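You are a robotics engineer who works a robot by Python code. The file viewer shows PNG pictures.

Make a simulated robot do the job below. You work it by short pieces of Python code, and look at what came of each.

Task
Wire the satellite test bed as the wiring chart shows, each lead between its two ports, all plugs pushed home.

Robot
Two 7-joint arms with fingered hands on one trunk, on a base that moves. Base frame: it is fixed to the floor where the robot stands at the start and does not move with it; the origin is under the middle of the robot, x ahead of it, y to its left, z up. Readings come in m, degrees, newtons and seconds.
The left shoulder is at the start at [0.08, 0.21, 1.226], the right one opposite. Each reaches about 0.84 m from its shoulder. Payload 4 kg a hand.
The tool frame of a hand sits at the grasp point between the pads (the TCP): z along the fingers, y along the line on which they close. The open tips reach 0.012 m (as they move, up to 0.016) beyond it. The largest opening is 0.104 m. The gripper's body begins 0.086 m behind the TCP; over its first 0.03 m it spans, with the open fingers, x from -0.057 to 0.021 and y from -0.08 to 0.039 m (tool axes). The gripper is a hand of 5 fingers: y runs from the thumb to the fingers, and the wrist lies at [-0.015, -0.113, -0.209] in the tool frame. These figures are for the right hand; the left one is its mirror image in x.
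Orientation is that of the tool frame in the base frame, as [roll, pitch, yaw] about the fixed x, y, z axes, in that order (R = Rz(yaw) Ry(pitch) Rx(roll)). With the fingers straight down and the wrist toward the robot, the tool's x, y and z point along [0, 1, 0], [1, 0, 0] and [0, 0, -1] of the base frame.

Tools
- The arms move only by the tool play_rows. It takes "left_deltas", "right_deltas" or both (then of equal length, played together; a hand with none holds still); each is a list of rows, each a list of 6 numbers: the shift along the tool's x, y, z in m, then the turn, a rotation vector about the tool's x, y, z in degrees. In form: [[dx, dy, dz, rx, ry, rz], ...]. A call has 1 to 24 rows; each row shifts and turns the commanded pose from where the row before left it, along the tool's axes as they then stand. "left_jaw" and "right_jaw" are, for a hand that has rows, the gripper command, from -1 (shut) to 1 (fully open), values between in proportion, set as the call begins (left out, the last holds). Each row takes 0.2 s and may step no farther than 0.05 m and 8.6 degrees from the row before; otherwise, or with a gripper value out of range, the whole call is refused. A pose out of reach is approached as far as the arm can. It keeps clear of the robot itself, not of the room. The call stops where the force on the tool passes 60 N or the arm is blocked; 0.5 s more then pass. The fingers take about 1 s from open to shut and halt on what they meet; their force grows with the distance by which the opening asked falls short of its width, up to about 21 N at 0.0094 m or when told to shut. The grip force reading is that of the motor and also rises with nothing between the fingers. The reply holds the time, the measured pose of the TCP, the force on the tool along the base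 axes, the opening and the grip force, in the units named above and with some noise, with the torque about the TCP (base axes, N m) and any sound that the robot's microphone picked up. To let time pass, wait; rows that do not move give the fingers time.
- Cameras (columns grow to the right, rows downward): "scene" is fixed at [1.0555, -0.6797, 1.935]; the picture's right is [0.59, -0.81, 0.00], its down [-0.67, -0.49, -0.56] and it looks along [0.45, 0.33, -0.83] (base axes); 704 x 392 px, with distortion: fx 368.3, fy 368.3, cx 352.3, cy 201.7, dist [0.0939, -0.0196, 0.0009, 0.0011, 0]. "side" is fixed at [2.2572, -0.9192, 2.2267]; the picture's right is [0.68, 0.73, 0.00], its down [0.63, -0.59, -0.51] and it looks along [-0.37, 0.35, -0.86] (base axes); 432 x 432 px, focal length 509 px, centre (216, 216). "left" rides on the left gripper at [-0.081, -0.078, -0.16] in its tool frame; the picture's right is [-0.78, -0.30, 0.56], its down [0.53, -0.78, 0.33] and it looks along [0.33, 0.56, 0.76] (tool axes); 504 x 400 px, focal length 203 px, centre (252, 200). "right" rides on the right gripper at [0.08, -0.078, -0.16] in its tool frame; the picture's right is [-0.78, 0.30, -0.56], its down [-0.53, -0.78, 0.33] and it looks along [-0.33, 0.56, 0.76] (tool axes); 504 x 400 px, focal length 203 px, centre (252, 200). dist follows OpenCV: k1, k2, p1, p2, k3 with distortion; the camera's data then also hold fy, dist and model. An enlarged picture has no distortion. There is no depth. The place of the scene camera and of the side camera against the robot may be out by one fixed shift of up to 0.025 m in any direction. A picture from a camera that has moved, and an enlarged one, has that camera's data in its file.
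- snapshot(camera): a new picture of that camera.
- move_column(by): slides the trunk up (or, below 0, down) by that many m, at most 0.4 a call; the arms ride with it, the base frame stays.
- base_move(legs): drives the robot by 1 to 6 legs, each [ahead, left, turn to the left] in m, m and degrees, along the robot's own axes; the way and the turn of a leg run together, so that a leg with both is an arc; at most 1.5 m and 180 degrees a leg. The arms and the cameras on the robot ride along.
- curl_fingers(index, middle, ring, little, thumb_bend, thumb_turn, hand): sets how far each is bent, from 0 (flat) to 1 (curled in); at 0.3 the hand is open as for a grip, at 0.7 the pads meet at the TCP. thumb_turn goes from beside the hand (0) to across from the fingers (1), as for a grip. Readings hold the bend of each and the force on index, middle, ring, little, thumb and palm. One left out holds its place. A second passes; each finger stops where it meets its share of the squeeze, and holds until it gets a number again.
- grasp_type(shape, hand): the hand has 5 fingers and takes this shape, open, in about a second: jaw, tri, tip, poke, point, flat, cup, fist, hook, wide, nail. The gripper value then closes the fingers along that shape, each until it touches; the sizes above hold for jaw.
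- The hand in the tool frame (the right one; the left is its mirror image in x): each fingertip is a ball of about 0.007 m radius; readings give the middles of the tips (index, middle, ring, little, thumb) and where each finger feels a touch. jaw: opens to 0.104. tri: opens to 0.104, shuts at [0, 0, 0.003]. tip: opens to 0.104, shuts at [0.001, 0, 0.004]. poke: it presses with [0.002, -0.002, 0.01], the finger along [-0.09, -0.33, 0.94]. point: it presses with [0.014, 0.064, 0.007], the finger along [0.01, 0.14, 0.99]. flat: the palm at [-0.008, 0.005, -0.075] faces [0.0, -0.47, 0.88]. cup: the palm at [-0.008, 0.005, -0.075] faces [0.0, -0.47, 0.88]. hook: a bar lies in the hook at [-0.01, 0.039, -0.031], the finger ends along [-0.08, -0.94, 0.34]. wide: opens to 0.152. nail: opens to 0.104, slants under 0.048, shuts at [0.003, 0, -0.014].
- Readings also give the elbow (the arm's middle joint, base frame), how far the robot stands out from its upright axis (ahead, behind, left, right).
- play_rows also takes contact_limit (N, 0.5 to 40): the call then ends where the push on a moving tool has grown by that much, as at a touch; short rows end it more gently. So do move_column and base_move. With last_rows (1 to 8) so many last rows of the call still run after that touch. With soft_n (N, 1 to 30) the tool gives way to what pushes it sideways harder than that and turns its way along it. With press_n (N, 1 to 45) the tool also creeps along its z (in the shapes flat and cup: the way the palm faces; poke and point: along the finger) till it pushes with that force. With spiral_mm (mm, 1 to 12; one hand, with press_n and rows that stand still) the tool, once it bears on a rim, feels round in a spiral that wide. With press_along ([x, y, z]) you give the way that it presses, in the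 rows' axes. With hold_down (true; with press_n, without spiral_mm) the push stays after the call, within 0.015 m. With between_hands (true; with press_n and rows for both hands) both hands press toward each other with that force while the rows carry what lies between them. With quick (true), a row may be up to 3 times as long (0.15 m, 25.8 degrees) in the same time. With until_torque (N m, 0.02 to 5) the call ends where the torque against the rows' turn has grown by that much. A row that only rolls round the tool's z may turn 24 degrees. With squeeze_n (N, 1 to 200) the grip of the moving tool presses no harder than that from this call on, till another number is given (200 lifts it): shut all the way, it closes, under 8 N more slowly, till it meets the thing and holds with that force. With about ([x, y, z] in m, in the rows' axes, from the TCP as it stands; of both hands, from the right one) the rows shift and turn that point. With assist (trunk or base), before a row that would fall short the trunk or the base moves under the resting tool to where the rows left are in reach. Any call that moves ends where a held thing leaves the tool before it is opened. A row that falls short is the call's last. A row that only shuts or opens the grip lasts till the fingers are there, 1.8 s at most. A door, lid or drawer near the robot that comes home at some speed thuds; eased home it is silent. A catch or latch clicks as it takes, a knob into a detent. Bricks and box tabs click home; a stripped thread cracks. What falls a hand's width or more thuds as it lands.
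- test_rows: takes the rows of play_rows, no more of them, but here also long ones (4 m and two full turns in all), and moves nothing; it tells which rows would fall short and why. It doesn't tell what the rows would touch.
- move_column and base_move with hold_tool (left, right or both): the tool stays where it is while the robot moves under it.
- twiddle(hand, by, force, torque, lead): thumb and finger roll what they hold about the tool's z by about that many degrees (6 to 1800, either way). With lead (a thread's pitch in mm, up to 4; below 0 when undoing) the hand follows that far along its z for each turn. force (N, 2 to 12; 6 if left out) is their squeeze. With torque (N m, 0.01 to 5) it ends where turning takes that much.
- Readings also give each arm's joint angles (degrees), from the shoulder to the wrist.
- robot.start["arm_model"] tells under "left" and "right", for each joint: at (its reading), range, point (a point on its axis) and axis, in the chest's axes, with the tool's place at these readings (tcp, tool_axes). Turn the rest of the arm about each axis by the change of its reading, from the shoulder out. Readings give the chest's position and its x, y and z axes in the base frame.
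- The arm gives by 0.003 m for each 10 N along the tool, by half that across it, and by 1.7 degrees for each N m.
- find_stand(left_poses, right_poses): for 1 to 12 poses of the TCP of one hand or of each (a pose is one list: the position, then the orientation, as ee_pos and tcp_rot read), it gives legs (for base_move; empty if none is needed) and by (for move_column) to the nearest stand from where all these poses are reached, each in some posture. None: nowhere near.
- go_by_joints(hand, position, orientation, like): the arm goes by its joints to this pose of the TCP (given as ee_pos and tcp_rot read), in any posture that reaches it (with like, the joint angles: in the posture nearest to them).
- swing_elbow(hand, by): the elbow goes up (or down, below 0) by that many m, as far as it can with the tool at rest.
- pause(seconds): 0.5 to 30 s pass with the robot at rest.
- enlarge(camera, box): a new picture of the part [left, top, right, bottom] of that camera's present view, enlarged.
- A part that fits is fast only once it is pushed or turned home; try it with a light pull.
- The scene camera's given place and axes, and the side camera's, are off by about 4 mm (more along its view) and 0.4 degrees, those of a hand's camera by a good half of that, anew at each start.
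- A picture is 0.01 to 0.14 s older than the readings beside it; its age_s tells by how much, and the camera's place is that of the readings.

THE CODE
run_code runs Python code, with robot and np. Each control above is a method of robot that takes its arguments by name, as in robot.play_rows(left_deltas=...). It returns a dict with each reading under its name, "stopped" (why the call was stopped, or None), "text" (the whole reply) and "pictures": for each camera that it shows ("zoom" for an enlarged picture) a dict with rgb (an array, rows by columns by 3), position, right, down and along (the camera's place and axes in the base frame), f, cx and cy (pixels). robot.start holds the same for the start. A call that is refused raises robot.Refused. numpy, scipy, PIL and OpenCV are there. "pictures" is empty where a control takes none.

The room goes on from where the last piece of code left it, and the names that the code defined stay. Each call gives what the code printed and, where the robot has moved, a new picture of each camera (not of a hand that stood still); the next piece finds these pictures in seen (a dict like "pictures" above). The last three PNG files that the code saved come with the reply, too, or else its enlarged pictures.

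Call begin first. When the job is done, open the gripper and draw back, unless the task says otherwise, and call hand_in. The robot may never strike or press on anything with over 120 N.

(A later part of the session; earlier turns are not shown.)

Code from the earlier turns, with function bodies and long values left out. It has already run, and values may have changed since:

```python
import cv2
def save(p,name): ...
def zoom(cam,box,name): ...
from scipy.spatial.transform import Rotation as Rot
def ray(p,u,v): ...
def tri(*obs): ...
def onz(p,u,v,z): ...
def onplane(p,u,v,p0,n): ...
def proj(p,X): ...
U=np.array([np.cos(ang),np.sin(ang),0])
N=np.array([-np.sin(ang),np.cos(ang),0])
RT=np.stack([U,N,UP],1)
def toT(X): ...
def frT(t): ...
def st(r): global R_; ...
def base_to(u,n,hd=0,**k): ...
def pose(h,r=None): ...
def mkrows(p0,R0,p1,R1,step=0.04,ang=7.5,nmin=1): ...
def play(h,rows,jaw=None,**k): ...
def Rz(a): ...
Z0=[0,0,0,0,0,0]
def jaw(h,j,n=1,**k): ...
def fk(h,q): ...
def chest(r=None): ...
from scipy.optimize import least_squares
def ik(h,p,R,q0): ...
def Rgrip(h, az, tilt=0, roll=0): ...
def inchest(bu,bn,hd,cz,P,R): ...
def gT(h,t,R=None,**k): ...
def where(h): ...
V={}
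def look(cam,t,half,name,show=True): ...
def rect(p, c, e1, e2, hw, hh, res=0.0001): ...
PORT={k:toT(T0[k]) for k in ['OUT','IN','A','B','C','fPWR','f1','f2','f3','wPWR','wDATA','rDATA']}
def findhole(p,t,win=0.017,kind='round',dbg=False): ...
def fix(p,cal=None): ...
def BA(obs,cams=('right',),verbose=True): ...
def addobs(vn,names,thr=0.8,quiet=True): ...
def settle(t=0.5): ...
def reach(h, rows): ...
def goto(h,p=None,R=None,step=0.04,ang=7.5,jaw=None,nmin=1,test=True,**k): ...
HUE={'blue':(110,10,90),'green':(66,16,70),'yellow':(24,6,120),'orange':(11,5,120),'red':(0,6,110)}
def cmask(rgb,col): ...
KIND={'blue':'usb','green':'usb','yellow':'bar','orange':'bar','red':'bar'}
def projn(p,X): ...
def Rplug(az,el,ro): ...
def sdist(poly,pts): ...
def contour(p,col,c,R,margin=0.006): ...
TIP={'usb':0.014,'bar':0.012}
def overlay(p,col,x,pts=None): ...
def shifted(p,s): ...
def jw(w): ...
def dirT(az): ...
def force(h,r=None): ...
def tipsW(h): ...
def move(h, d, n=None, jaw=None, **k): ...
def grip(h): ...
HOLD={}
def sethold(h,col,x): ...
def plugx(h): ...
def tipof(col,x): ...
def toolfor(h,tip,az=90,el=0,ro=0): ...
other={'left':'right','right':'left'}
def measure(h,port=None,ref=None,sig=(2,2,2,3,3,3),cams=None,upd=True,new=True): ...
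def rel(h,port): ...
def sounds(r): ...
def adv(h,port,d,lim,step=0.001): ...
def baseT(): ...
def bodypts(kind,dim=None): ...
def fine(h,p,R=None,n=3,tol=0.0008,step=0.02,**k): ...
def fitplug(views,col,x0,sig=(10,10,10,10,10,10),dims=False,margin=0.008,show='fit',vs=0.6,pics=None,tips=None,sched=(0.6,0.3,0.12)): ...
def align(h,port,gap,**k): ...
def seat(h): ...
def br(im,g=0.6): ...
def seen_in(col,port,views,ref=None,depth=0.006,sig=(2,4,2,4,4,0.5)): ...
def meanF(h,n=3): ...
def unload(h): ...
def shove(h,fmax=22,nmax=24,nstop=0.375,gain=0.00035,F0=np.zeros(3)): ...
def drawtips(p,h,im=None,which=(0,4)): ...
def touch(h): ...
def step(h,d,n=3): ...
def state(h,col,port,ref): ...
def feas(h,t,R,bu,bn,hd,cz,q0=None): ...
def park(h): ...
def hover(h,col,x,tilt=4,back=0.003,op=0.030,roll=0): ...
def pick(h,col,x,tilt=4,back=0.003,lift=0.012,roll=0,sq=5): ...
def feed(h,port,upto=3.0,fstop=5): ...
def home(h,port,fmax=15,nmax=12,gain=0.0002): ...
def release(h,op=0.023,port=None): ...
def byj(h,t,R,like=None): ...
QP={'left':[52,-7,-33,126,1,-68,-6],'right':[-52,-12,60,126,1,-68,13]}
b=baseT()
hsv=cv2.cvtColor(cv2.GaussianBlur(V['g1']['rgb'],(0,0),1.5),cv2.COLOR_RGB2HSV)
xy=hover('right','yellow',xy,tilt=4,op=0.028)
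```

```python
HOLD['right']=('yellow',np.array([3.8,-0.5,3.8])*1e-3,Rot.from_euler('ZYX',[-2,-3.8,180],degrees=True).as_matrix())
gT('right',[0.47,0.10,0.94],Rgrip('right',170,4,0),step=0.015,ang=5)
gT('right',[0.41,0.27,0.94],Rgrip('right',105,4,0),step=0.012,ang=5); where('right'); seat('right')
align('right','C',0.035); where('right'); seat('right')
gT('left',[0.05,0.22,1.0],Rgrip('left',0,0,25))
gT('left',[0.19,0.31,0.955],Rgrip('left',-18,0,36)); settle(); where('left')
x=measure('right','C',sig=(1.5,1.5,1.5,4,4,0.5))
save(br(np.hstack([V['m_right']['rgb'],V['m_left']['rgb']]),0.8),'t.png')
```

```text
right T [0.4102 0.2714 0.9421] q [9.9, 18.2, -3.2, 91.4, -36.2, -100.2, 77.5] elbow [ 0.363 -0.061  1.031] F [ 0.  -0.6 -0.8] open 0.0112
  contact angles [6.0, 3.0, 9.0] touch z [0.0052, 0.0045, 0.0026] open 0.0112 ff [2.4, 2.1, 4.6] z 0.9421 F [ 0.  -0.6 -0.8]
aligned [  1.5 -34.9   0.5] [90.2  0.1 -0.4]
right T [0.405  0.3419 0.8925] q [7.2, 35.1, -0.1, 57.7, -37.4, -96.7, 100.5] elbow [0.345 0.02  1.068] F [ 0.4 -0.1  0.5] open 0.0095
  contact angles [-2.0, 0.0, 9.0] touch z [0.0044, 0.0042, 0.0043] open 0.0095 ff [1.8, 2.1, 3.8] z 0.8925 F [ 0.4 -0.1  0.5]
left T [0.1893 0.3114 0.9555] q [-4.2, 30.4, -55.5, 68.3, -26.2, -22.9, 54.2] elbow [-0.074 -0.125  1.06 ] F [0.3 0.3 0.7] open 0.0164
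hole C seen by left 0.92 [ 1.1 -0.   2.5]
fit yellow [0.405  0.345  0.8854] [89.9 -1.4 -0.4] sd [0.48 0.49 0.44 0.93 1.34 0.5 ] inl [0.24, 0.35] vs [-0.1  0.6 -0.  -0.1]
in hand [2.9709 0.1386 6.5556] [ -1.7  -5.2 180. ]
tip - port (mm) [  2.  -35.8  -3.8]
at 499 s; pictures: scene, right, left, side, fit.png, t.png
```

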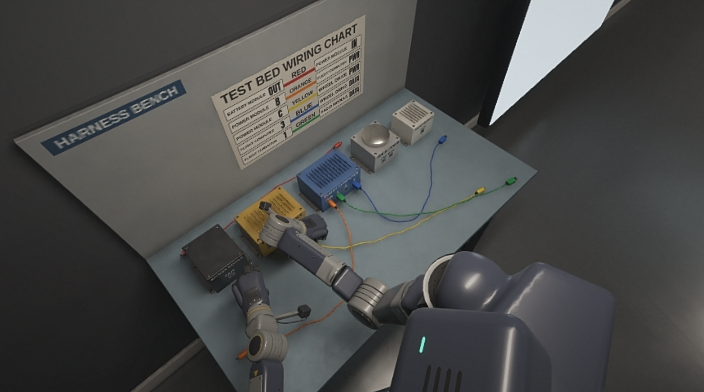

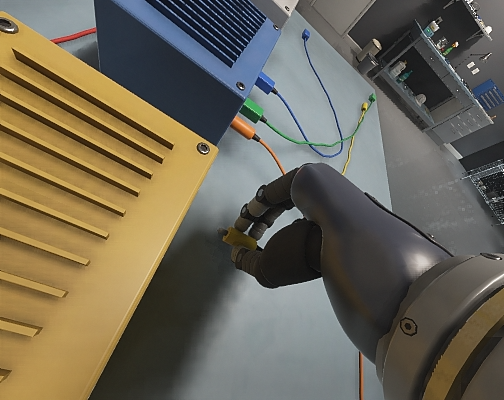

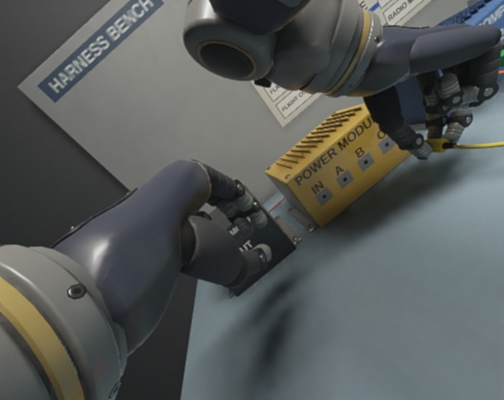

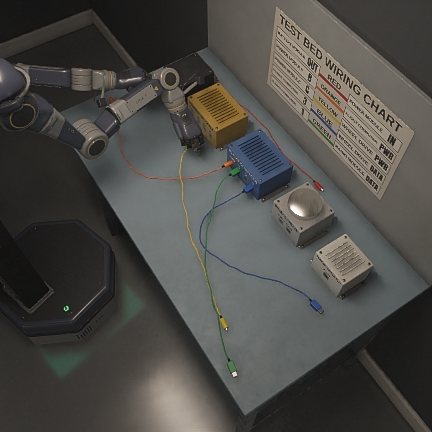

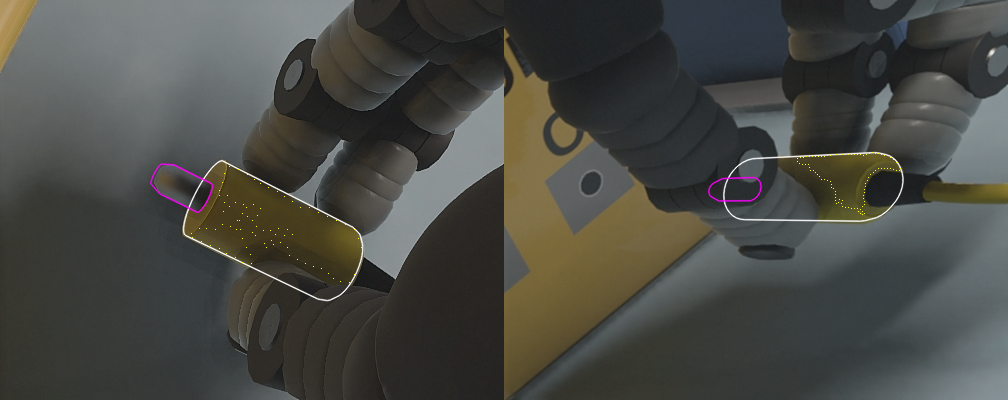

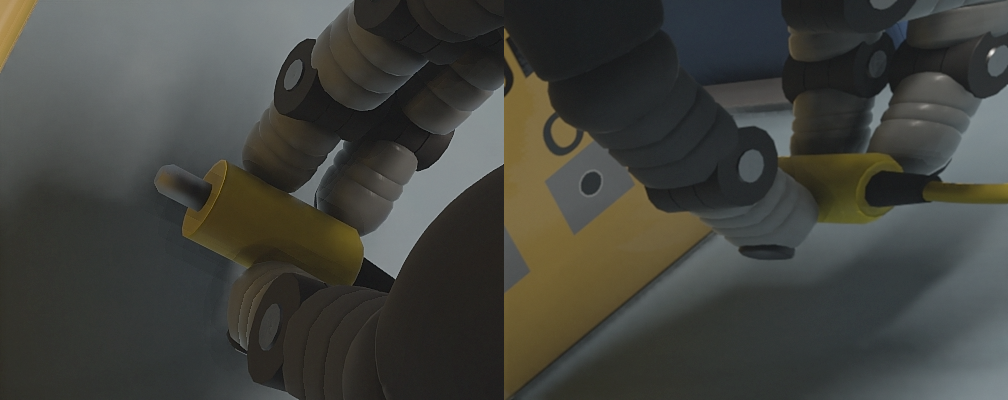

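```python
HUE['yellow']=(24,4,150)
jaw('right',-1,2,squeeze_n=9); seat('right')
align('right','C',0.027)
x=measure('right','C',sig=(1.5,1.5,1.5,3,3,0.5))
align('right','C',0.010)
ok=feed('right','C',5); print(ok); seat('right')
look('left',plugx('right')[:3],0.05,'b');
```

```text
contact angles [8.0, 4.0, 0.0] touch z [0.0053, 0.0038, 0.0035] open 0.0107 ff [3.8, 3.3, 7.2] z 0.8917 F [ 0.  -0.8 -0.9]
aligned [ -0.5 -27.4   0. ] [89.9  0.  -0.4]
hole C seen by left 0.34 [ 6.5 -0.  -6. ]
fit yellow [0.4026 0.3529 0.8899] [88.6 -0.8 -0.4] sd [0.59 0.58 0.71 0.8  1.2  0.5 ] inl [0.27, 0.35] vs [ 0.5 -0.9 -0.1  1.2]
in hand [2.605  0.2188 5.1925] [ -0.4  -6.  179.9]
tip - port (mm) [  0.1 -27.9   1. ]
aligned [-0.6 -8.9  1. ] [90.5  0.1 -0.3]
 feed [ 0.4 -8.   1.5] F [ 0.8  0.1 -0.2] []
 feed [-0.1 -3.1  1.5] F [ 0.6 -1.  -0.2] []
 feed [ 0.2 -0.5 -1.2] F [-0.3  0.2  0. ] []
 feed [ 0.2  1.8 -1.3] F [ 1.2 -2.5  1. ] []
 feed [-0.6  3.1  0.3] F [ 0.8 -4.1  0.6] []
 feed [ 1.5  3.1 -2.1] F [ 0.9 -6.8  0.4] []
False
  contact angles [1.0, 5.0, 3.0] touch z [0.0047, 0.0051, 0.0034] open 0.0096 ff [4.2, 4.0, 7.6] z 0.8915 F [ 0.9 -6.8  0.4]
at 509 s; pictures: scene, right, side, fit.png, b.png
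```

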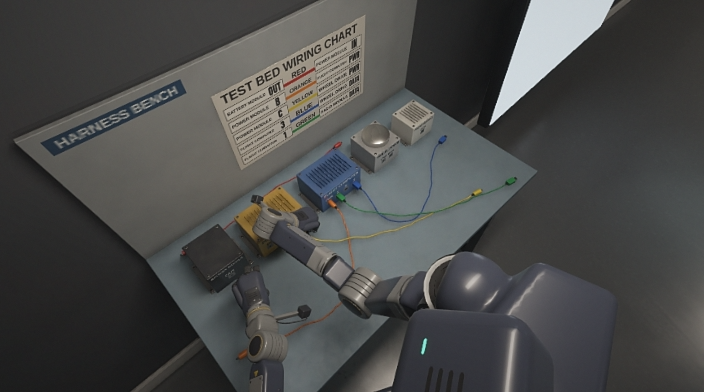

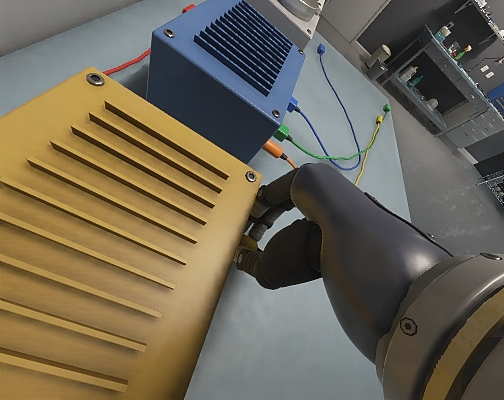

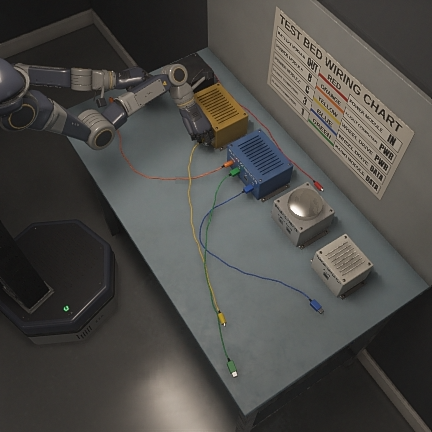

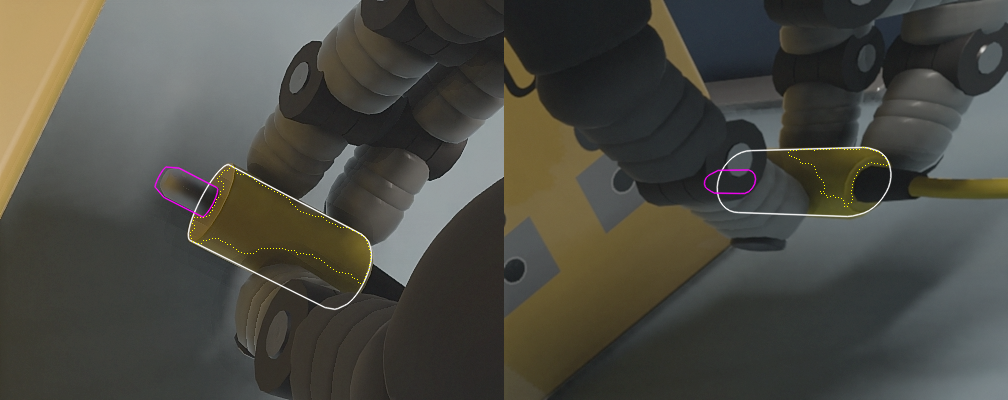

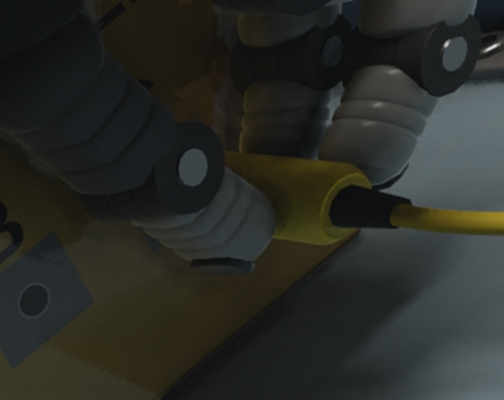

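```python
def measure(h,port=None,ref=None,sig=(2,2,2,3,3,3),cams=None,upd=True,new=True):
    col=HOLD[h][0]; x0=plugx(h); c=x0[:3]+0.008*dirT(x0[3]); cams=cams or [h,other[h]]
    if new:
        for cam in cams: look(cam,c,0.045 if cam==h else 0.065,'m_'+cam,show=False)
    pics=[fix(V['m_'+cam]) for cam in cams]; refs=([ref] if isinstance(ref,str) else list(ref or []))+([port] if port else []); vs=[0.8]*(2*len(cams))
    for j,cam in enumerate(cams):
        if cam==h or not refs: continue
        best=None
        for rf in refs:
            uv,sc,tt=findhole(pics[j],PORT[rf],win=0.006,kind='round' if rf in('OUT','IN','A','B','C','fPWR','wPWR') else 'usb'); print('hole',rf,'seen by',cam,round(float(sc),2),((tt-PORT[rf])*1000).round(1))
            if 0.75<sc<0.999 and (best is None or sc>best[0]): best=(sc,PORT[rf]-tt)
        pk=tuple(R_[cam+'_ee_pos'])
        if best: LASTREF[cam]=(np.array(pk),best[1])
        elif cam in LASTREF and np.linalg.norm(LASTREF[cam][0]-pk)<0.003: best=(0,LASTREF[cam][1]); print('using last ref')
        if best: q=dict(pics[j]); q['position']=q['position']+RT@best[1]; pics[j]=q; vs[2*j]=vs[2*j+1]=0.25
    x=fitplug(None,col,x0,sig=sig,pics=pics,vs=np.array(vs),margin=0.004)
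    if upd: sethold(h,col,x)
    if port: print('tip - port (mm)',((tipof(col,x)-PORT[port])*1000).round(1))
    return x
LASTREF={}
x=measure('right','C','B',upd=False,sig=(1.5,3,2,3,4,0.5))
```

```text
hole B seen by left 0.86 [ 1.   0.  -0.1]
hole C seen by left 0.43 [-6.2  0.   2.6]
fit yellow [0.4032 0.3834 0.8851] [87.6  4.6 -0.6] sd [0.53 0.55 0.5  2.13 2.08 0.5 ] inl [0.26, 0.31] vs [-0.2  0.3  0.  -0.1]
tip - port (mm) [ 1.1  2.5 -1.4]
at 509 s; pictures: fit.png
```

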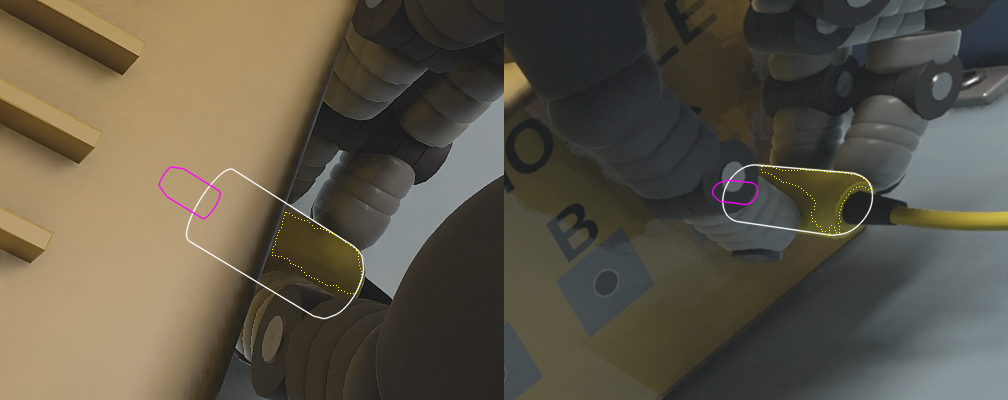

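```python
def fit_in(h,port,ref,show='fit'):
    # plug known to be in the mouth: fit with the axis through the hole
    col=HOLD[h][0]; kind=KIND[col]; cam=other[h]; c=PORT[port]+[0,-0.018,0]
    p=fix(look(cam,c,0.065,'m_'+cam,show=False)); q=dict(p); best=None
    for rf in([ref] if isinstance(ref,str) else ref):
        uv,sc,tt=findhole(p,PORT[rf],win=0.006,kind='round' if rf in('OUT','IN','A','B','C','fPWR','wPWR') else 'usb')
        if 0.75<sc<0.999 and(best is None or sc>best[0]): best=(sc,PORT[rf]-tt)
    if best: q['position']=p['position']+RT@best[1]
    else: print('no ref')
    L=0.015+TIP[kind]; B=bodypts(kind)
    def X(y): return np.r_[toT(frT(PORT[port])+Rplug(90+y[1],y[2],0)[:,0]*(y[0]*1e-3-L)),90+y[1],y[2],0]
    y=np.array([5.,0,0]); x=X(y); pts,sc=contour(q,col,frT(x[:3]),Rplug(*x[3:]),0.006)
    def res(y,s):
        x=X(y); d=(sdist(projn(shifted(q,y[3:5]),frT(x[:3])+B@Rplug(*x[3:]).T),pts)+0.5)/sc*1000; ss=0.7+2*s
        e=np.where(d<0,-s*np.sqrt((d/s)**2/(1+(d/s)**2)),ss*np.sqrt(np.log1p((d/ss)**2)))
        return np.r_[e/0.12*np.sqrt(30/len(d)),(y[0]-5)/5,y[1]/1.0,y[2]/8,y[3:5]/0.3]
    y=np.r_[y,0,0]
    for s in(1.5,0.6,0.3,0.12): y=least_squares(res,y,args=(s,),jac=lambda y,s:np.stack([(res(y+e*0.02,s)-res(y-e*0.02,s))/0.04 for e in np.eye(5)],1),max_nfev=25).x
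    print('in hole: depth %.1f yaw %.1f pitch %.1f'%tuple(y[:3]),y[3:].round(1),'ref',best and round(float(best[0]),2))
    if show: save(overlay(shifted(q,y[3:5]),col,X(y),pts),show+'.png')
    return y
y=fit_in('right','C','B',show='f0')
step('right',[0,0,0.0025]); y=fit_in('right','C','B',show='f1')
jaw('right',-1,2,squeeze_n=200); seat('right'); y=fit_in('right','C','B')
```

```text
in hole: depth 2.8 yaw -0.1 pitch 8.1 [-0.  -0.1] ref 0.86
 step [0.4022 0.3805 0.8947] F [ 1.6 -5.5 -0.2] [] 0.0103
in hole: depth 4.1 yaw -0.2 pitch 5.2 [ 0.  -0.1] ref 0.87
  contact angles [12.0, 13.0, 20.0] touch z [0.0041, 0.0036, 0.0034] open 0.0093 ff [9.0, 9.2, 17.9] z 0.8949 F [ 1.5 -5.2 -0.5]
in hole: depth 4.1 yaw -0.5 pitch 5.0 [0.  0.1] ref 0.89
at 511 s; pictures: scene, side, f0.png, f1.png, fit.png
```

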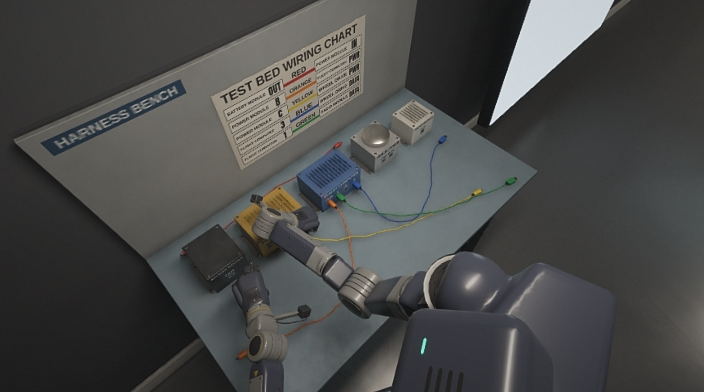

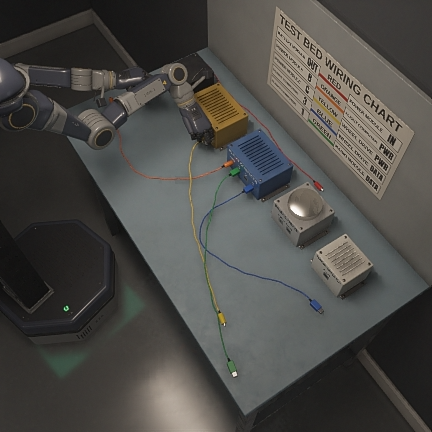

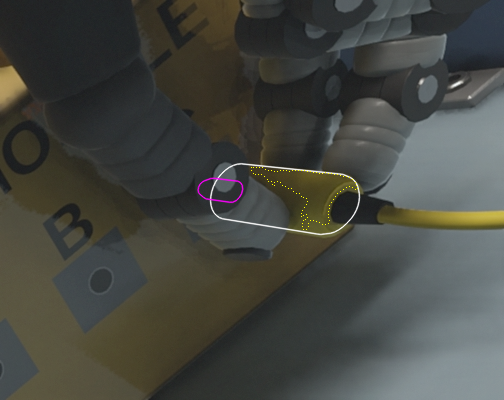

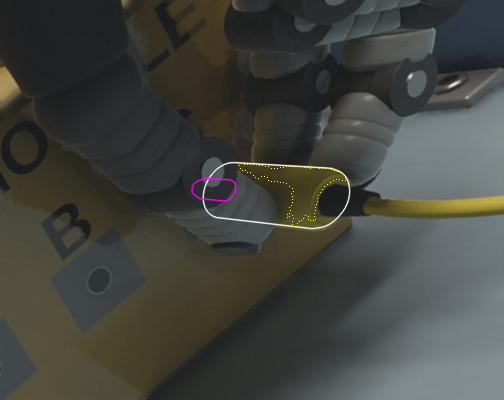

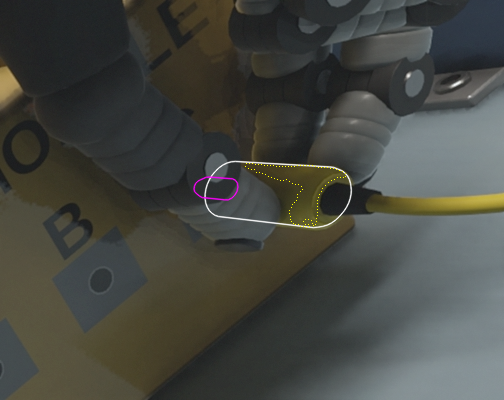

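```python
def pivot(h,port,dpitch,dn=0,du=0,n=2,rot=True):
    # lower the plug's pitch by dpitch deg, turning about the port mouth
    p,R=pose(h); c=frT(PORT[port]); Q=Rot.from_rotvec(-U*np.radians(dpitch)).as_matrix()
    p2=c+Q@(p-c)+N*dn+U*du; R2=Q@R if rot else R
    r=play(h,mkrows(p,R,p2,R2,0.01,5)+[Z0]*n); F=force(h); s=sounds(r)
    print(' pivot',toT(pose(h)[0]),'F',F.round(1),s,r[h+'_opening'],[r[h+'_finger forces'][j] for j in(0,1,4)]); return F,s
def drive(h,port,ref,fmax=13.5,nmax=10,rot=True,nlim=0.389):
    F=force(h)
    for k in range(nmax):
        y=fit_in(h,port,ref)
        dp=float(np.clip(0.7*y[2],-2.5,2.5)) if abs(y[2])>1 else 0
        dn=0.002 if F[1]>-fmax+2 else (0.001 if F[1]>-fmax else 0)
        if abs(y[2])>4 and F[1]<-9: dn=0
        F,s=pivot(h,port,dp,dn,0.00025*F[0] if abs(F[0])>1 else 0,rot=rot)
        if s: return True
        if R_['stopped'] or toT(pose(h)[0])[1]>nlim: return False
    return False
print(drive('right','C','B',nmax=7)); seat('right'); y=fit_in('right','C','B')
```

```text
in hole: depth 3.9 yaw -0.6 pitch 4.8 [0.1 0. ] ref 0.89
 pivot [0.4037 0.3827 0.8949] F [ 0.4 -7.3  0.3] [] 0.0092 [8.9, 9.3, 17.9]
in hole: depth 4.3 yaw -0.0 pitch 1.7 [-0.  0.] ref 0.9
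 pivot [0.4032 0.3824 0.8949] F [ 0.4 -9.7  0.8] [] 0.0092 [10.3, 8.5, 18.1]
in hole: depth 5.5 yaw -0.1 pitch 2.4 [0. 0.] ref 0.88
 pivot [0.4019 0.3851 0.8975] F [  0.7 -10.8   2.8] [] 0.008 [12.1, 8.6, 18.1]
in hole: depth 6.7 yaw -0.2 pitch 2.4 [0.  0.3] ref 0.89
 pivot [0.4022 0.3862 0.8974] F [  0.3 -15.9   1.5] [] 0.0071 [22.9, 9.3, 19.6]
in hole: depth 7.6 yaw -0.4 pitch 7.9 [0.  0.4] ref 0.91
 pivot [0.4023 0.3863 0.8979] F [ -0.9 -19.8   3.1] [] 0.0062 [29.8, 8.9, 17.5]
in hole: depth 8.9 yaw -0.7 pitch 8.9 [0.1 0.3] ref 0.91
 pivot [0.4033 0.3848 0.9009] F [  0.5 -21.7   6. ] [] 0.0063 [22.5, 4.4, 4.9]
in hole: depth 6.8 yaw -0.4 pitch 11.0 [ 0.1 -0.4] ref 0.92
 pivot [0.4034 0.3843 0.9011] F [  0.6 -28.1   6.8] [] 0.0067 [31.5, 0.7, 4.5]
False
  contact angles [-67.0, 74.0, 90.0] touch z [-0.0457, 0.0103, 0.0076] open 0.0067 ff [31.5, 0.7, 4.5] z 0.9011 F [  0.6 -28.1   6.8]
in hole: depth 7.7 yaw -0.4 pitch 8.5 [ 0.1 -0.6] ref 0.92
at 517 s; pictures: scene, right, left, side, fit.png
```

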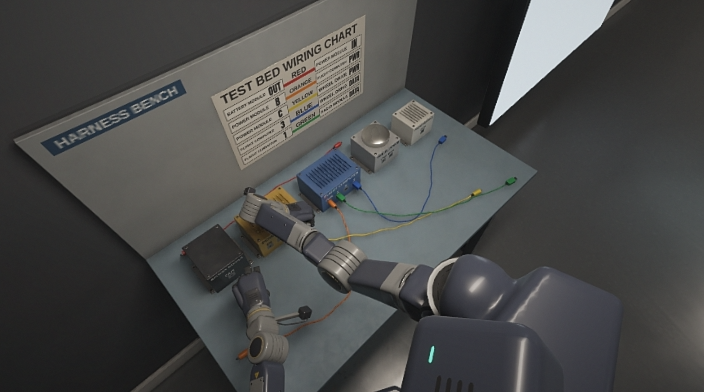

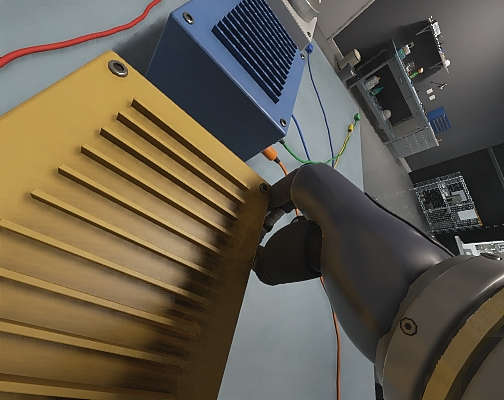

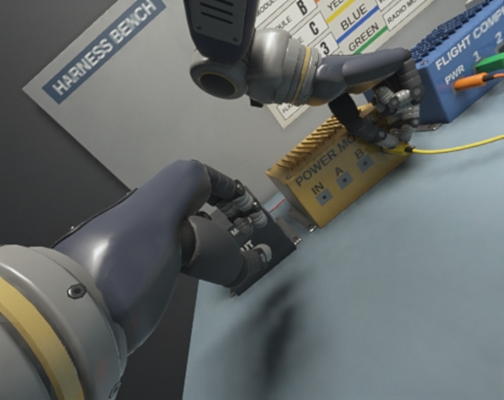

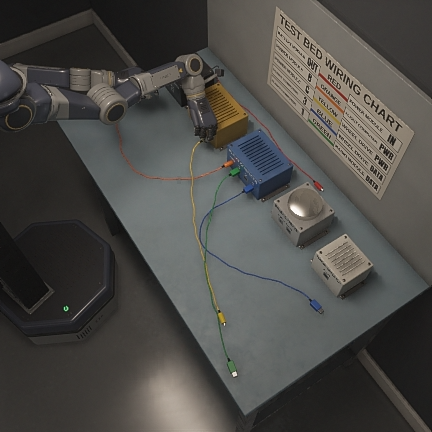

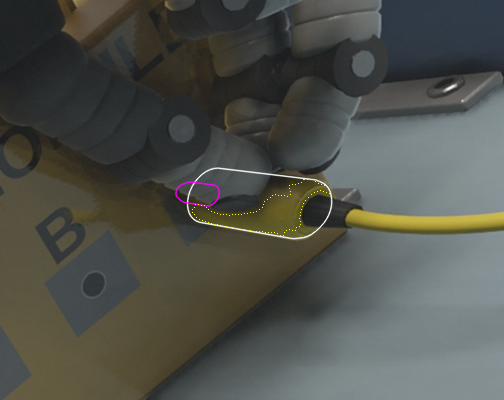

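```python
p,R=pose('right'); print(RT.T@R)
play('right',mkrows(p,R,p+np.array([0,0,0.004])-0.008*N,Rot.from_rotvec(U*np.radians(8)).as_matrix()@R,0.004,3)); where('right'); grip('right')
move('right',[0,-0.006,0.012],3,jaw=jw(0.022)); where('right')
gT('right',[0.403,0.335,0.935],Rgrip('right',90,25,0)); where('right')
st(robot.grasp_type(shape='tip',hand='right')); jaw('right',jw(0.022),3); grip('right')
y=fit_in('right','C','B')
look('right',PORT['C']+[0,-0.02,0],0.04,'a');
```

```text
[[ 0.0384  0.9992  0.0057]
 [ 0.9916 -0.0374 -0.1239]
 [-0.1236  0.0104 -0.9923]]
right T [0.403  0.3867 0.9036] q [8.3, 48.0, 0.2, 39.7, -36.8, -94.2, 99.0] elbow [0.338 0.073 1.106] F [-0.6 -2.1 -0.4] open 0.0058
right open 0.0058 gf 6.4 [2.5, 0.0, 0.0, 0.0, 0.0, 0.0] [[0.0077, 0.0065, 0.0034], [-0.0085, 0.0069, 0.0034], [-0.0004, -0.0049, 0.0004]]
right T [0.4045 0.3798 0.917 ] q [8.2, 46.8, 0.0, 44.3, -37.0, -96.8, 96.8] elbow [0.337 0.07  1.103] F [ 0.5 -0.9  0.5] open 0.0211
right T [0.4015 0.3346 0.9342] q [6.1, 20.2, -1.8, 82.6, -40.8, -88.6, 107.6] elbow [ 0.356 -0.051  1.034] F [ 0.5  1.4 -0.3] open 0.0213
right open 0.0213 gf 0.2 [0.0, 0.0, 0.0, 0.0, 0.0, 0.0] [[-0.0005, 0.0177, 0.0039], [-0.0091, -0.0047, -0.0473], [-0.0001, -0.0189, 0.0032]]
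in hole: depth 5.9 yaw -0.8 pitch 1.4 [ 1.3 -0.4] ref 0.92
at 523 s; pictures: scene, right, left, side, fit.png, a.png
```

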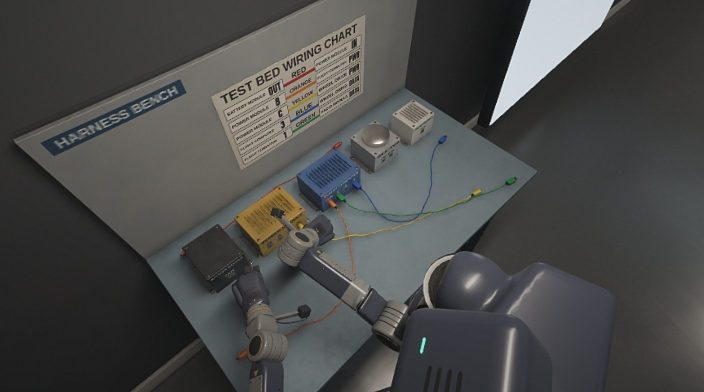

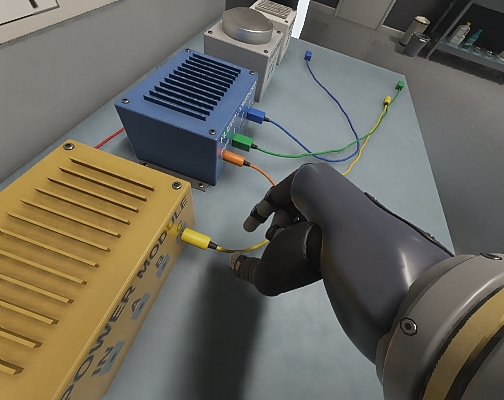

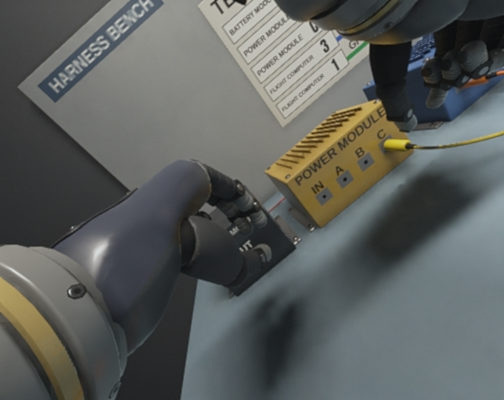

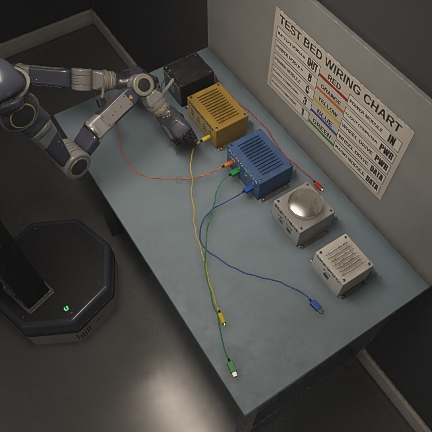

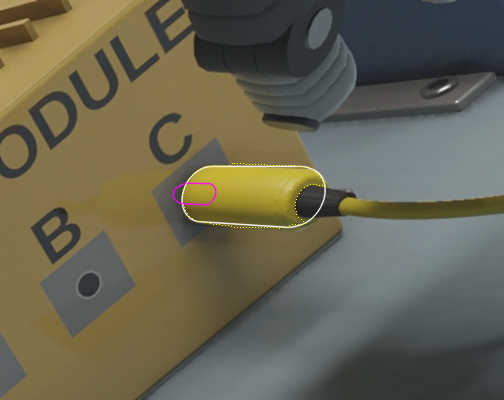

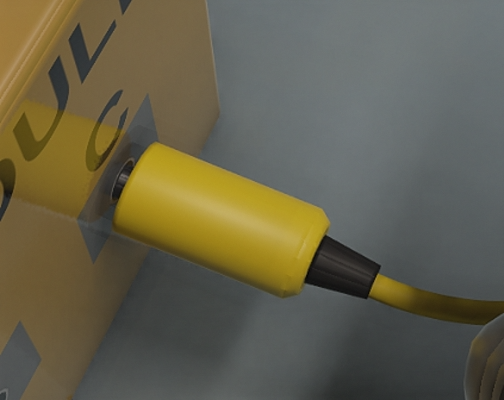

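```python
def ownfit(h,col,port,z=0.8905,view='a'):
    x0=np.r_[PORT[port][0],PORT[port][1]+0.006-0.015-TIP[KIND[col]],z,90,0,0]
    x=fitplug([view],col,x0,sig=(8,8,0.7,6,2,0.5),vs=0.1,margin=0.008,sched=(3,1.5,0.6,0.3,0.12),show='f0'); return x
def bootpinch(h,x,dz=-0.003,sq=6,tilt=25):
    Rg=Rgrip(h,90,tilt,0); ball=x[:3]-0.0245*dirT(x[3]); ball[2]=x[2]+dz; P=frT(ball)-0.0035*Rg[:,2]
    fine(h,P+np.array([0,0,0.016]),Rg); fine(h,P,Rg,contact_limit=3); where(h)
    if R_['stopped']: return None
    jaw(h,-1,1,squeeze_n=sq); meanF(h,3); grip(h); return touch(h)
xl=ownfit('right','yellow','C')
o=bootpinch('right',xl)
y=fit_in('right','C','B'); look('right',PORT['C']+[0,-0.025,0],0.04,'a');
```

```text
fit yellow [0.4014 0.3862 0.891 ] [88.6  1.5  0. ] sd [0.24 0.23 0.61 0.57 1.52 0.5 ] inl [0.7] vs [-0.  0.]
right T [0.3999 0.3597 0.8918] q [6.2, 23.2, -1.6, 70.1, -41.6, -81.3, 113.8] elbow [ 0.355 -0.035  1.041] F [-0.5  0.6 -0.5] open 0.0212
right open 0.0035 gf 6.2 [4.9, 0.0, 0.0, 0.0, 3.0, 0.0] [[0.0004, 0.01, 0.0043], [-0.0086, -0.0034, -0.057], [0.0003, -0.0066, 0.0028]]
  touch dir [array([-4.8,  0.7, -0.7]), None, array([ 6.6, -0.5, -0.8])] ff [4.9, 0.0, 3.0] T [0.4003 0.3598 0.8919] F [ 0.1  0.3 -0.3]
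in hole: depth 8.7 yaw -0.1 pitch 8.0 [ 0.1 -0.2] ref 0.91
at 530 s; pictures: scene, right, side, f0.png, fit.png, a.png
```

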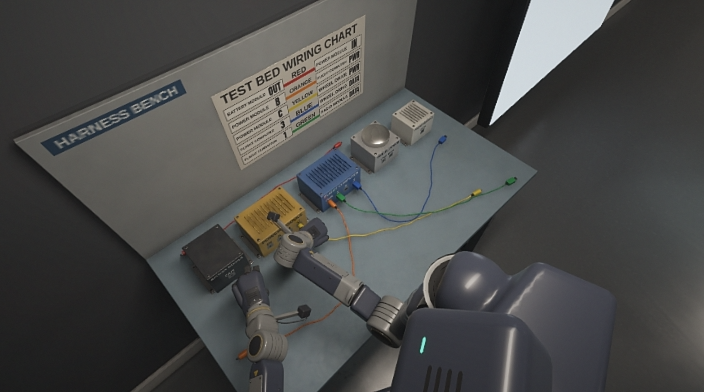

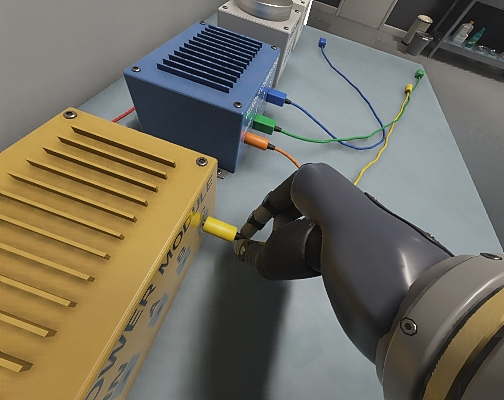

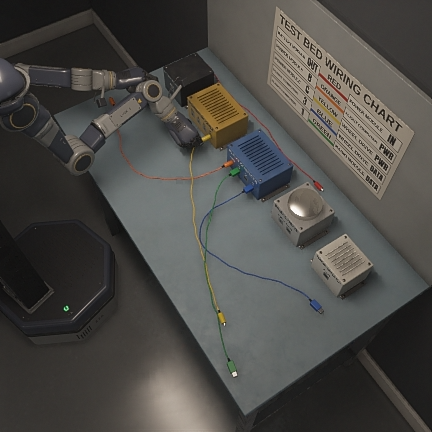

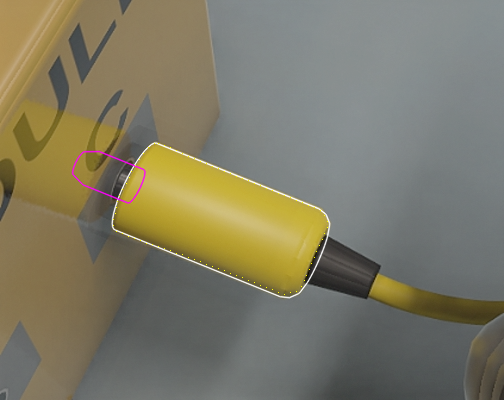

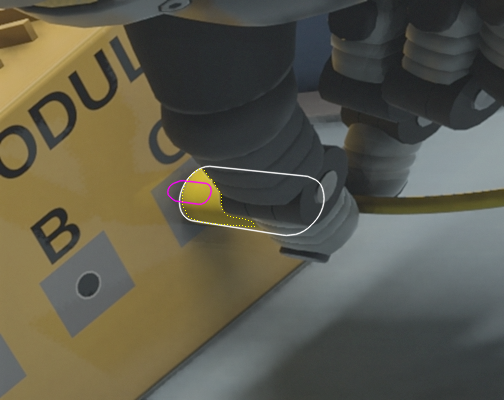

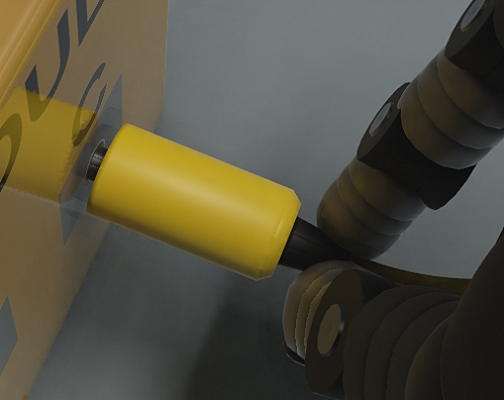

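```python
def bootdrive(h,u0,z0,fmax=13.5,nlim=0.372,nmax=22,sq=12):
    # u0,z0: where the TCP should be for a straight plug
    t=toT(pose(h)[0]); step(h,[0.6*(u0-t[0]),0,z0-t[2]],1); jaw(h,-1,2,squeeze_n=sq)
    F=force(h); dith=[(0,1.5),(0,2.5),(-1.5,1),(1.5,1),(0,-1),(0,-2),(-2,0),(2,0),(0,3.5)]; j=0; off=(0,0)
    for k in range(nmax):
        t=toT(pose(h)[0])
        if F[1]<-fmax+1: off=dith[j%len(dith)]; j+=1
        dn=0.002 if F[1]>-fmax+2 else (0.0008 if F[1]>-fmax-1 else 0)
        g=0.6 if F[1]<-fmax+1 else 0.4
        F,s=step(h,[np.clip(g*(u0+off[0]*1e-3-t[0]),-.0012,.0012),dn,np.clip(g*(z0+off[1]*1e-3-t[2]),-.0015,.0015)],2)
        if s: return True
        if R_['stopped'] or toT(pose(h)[0])[1]>nlim or F[1]<-20 or R_[h+'_finger forces'][4]<1: return False
    return False
ok=bootdrive('right',0.4012,0.8945); print(ok); touch('right')
look('right',PORT['C']+[0,-0.02,0],0.04,'a');
```

```text
step [0.4009 0.3596 0.8946] F [ 0.9 -1.4 -0.5] [] 0.0035
 step [0.4012 0.3612 0.8926] F [ 0.3 -5.4 -0.6] [] 0.0027
 step [0.4001 0.3617 0.8931] F [-0.7 -7.4 -0.3] [] 0.0027
 step [0.4012 0.3629 0.8942] F [ 1.  -7.9 -0.2] [] 0.0027
 step [0.4022 0.3663 0.8944] F [ 1.2 -8.9 -0.5] ['heard: snap'] 0.0027
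True
  touch dir [array([-3.1, -0.8,  0.1]), None, array([ 4.4,  0.4, -1.6])] ff [11.8, 0.0, 7.4] T [0.4022 0.3663 0.8944] F [ 1.2 -8.9 -0.5]
at 535 s; pictures: scene, right, side, a.png
```

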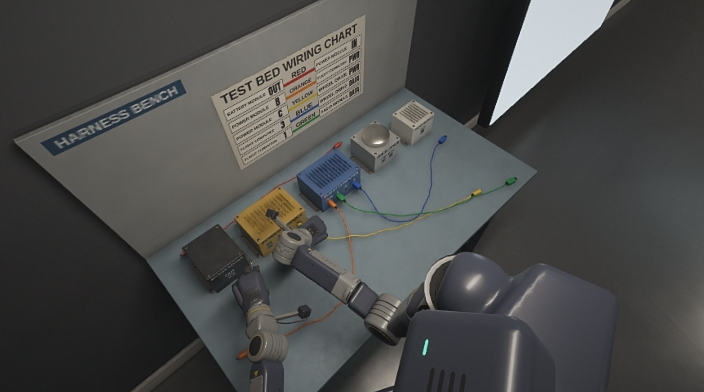

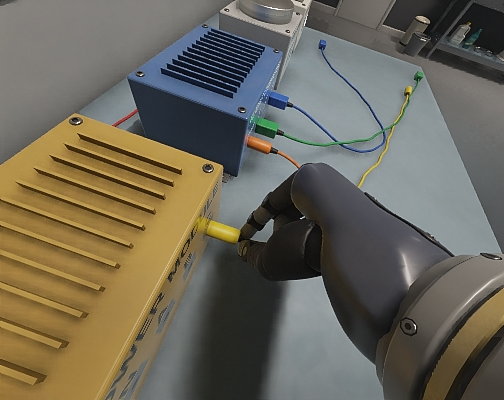

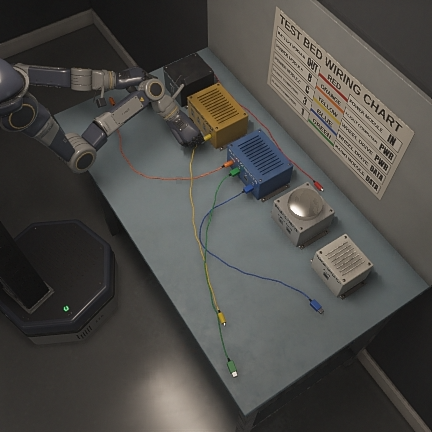

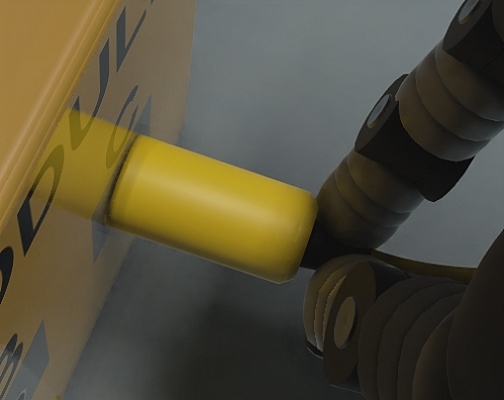

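```python
step('right',[0,0.002,0]); release('right',0.02,'C')
def park(h):
    b=baseT(); hd=R_['robot x, y, heading'][2]-79.72; s=1 if h=='right' else -1; t=toT(pose(h)[0])
    o=Rz(hd)@np.array([s*0.29,0.43,0]); tgt=[b[0]+o[0],b[1]+o[1],1.07]; R=Rgrip(h,90+s*75+hd,0,15)
    if t[2]<1.0: goto(h,frT([t[0],min(t[1]-0.02,0.30),1.02]),None)
    gT(h,tgt,R); where(h)
park('left')
gT('right',[0.36,0.25,1.0],Rgrip('right',130,10,0)); st(robot.grasp_type(shape='tri',hand='right')); jaw('right',jw(0.028),2)
xo=np.r_[toT(onz(seen['side'],113,101,0.874))[:2]+[0.004,0.002],0.858,180,0,0]; print(xo)
gT('right',[xo[0]+0.04,xo[1]+0.015,0.95],Rgrip('right',175,5,0)); settle(); where('right')
look('right',xo[:3],0.05,'g1')
xo=fitplug(['g1'],'orange',xo,sig=(15,15,0.3,30,0.5,0.3),margin=0.02,sched=(3,1.5,0.6,0.3,0.12))
```

```text
step [0.4018 0.3674 0.8941] F [  1.  -11.2   1.2] [] 0.0026
  unload F [  1.4 -10.8   1.6] [0.4018 0.3674 0.8941] []
  unload F [ 1.4 -4.8  0.3] [0.4015 0.3668 0.895 ] []
  unload F [ 1.4 -2.2 -0.4] [0.4014 0.3648 0.8959] []
right open 0.0209 gf 0.2 [0.0, 0.0, 0.1, 0.0, 0.0, 0.0] [[-0.0004, 0.0166, 0.0038], [-0.0074, -0.0036, -0.0471], [-0.0003, -0.0185, 0.003]]
[ 0.9 -0.9 -0.1]
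left T [-0.2096  0.0462  1.0648] q [54.3, 0.3, -38.2, 132.0, 1.3, -80.1, -0.8] elbow [-0.017 -0.278  1.023] F [-0.1 -0.6 -0.1] open 0.0164
[  0.0584   0.2066   0.858  180.       0.       0.    ]
right T [0.1002 0.2241 0.9486] q [-9.6, 19.1, -23.5, 93.4, -20.2, -85.8, 55.1] elbow [ 0.343 -0.058  1.032] F [ 0.2  0.1 -0.7] open 0.0276
fit orange [0.0556 0.2057 0.8586] [173.2   0.5  -0. ] sd [0.57 0.51 0.28 0.2  0.42 0.3 ] inl [1.0] vs [-1.1  0.9]
at 555 s; pictures: scene, right, left, side, chk.png, g1.png, fit.png
```

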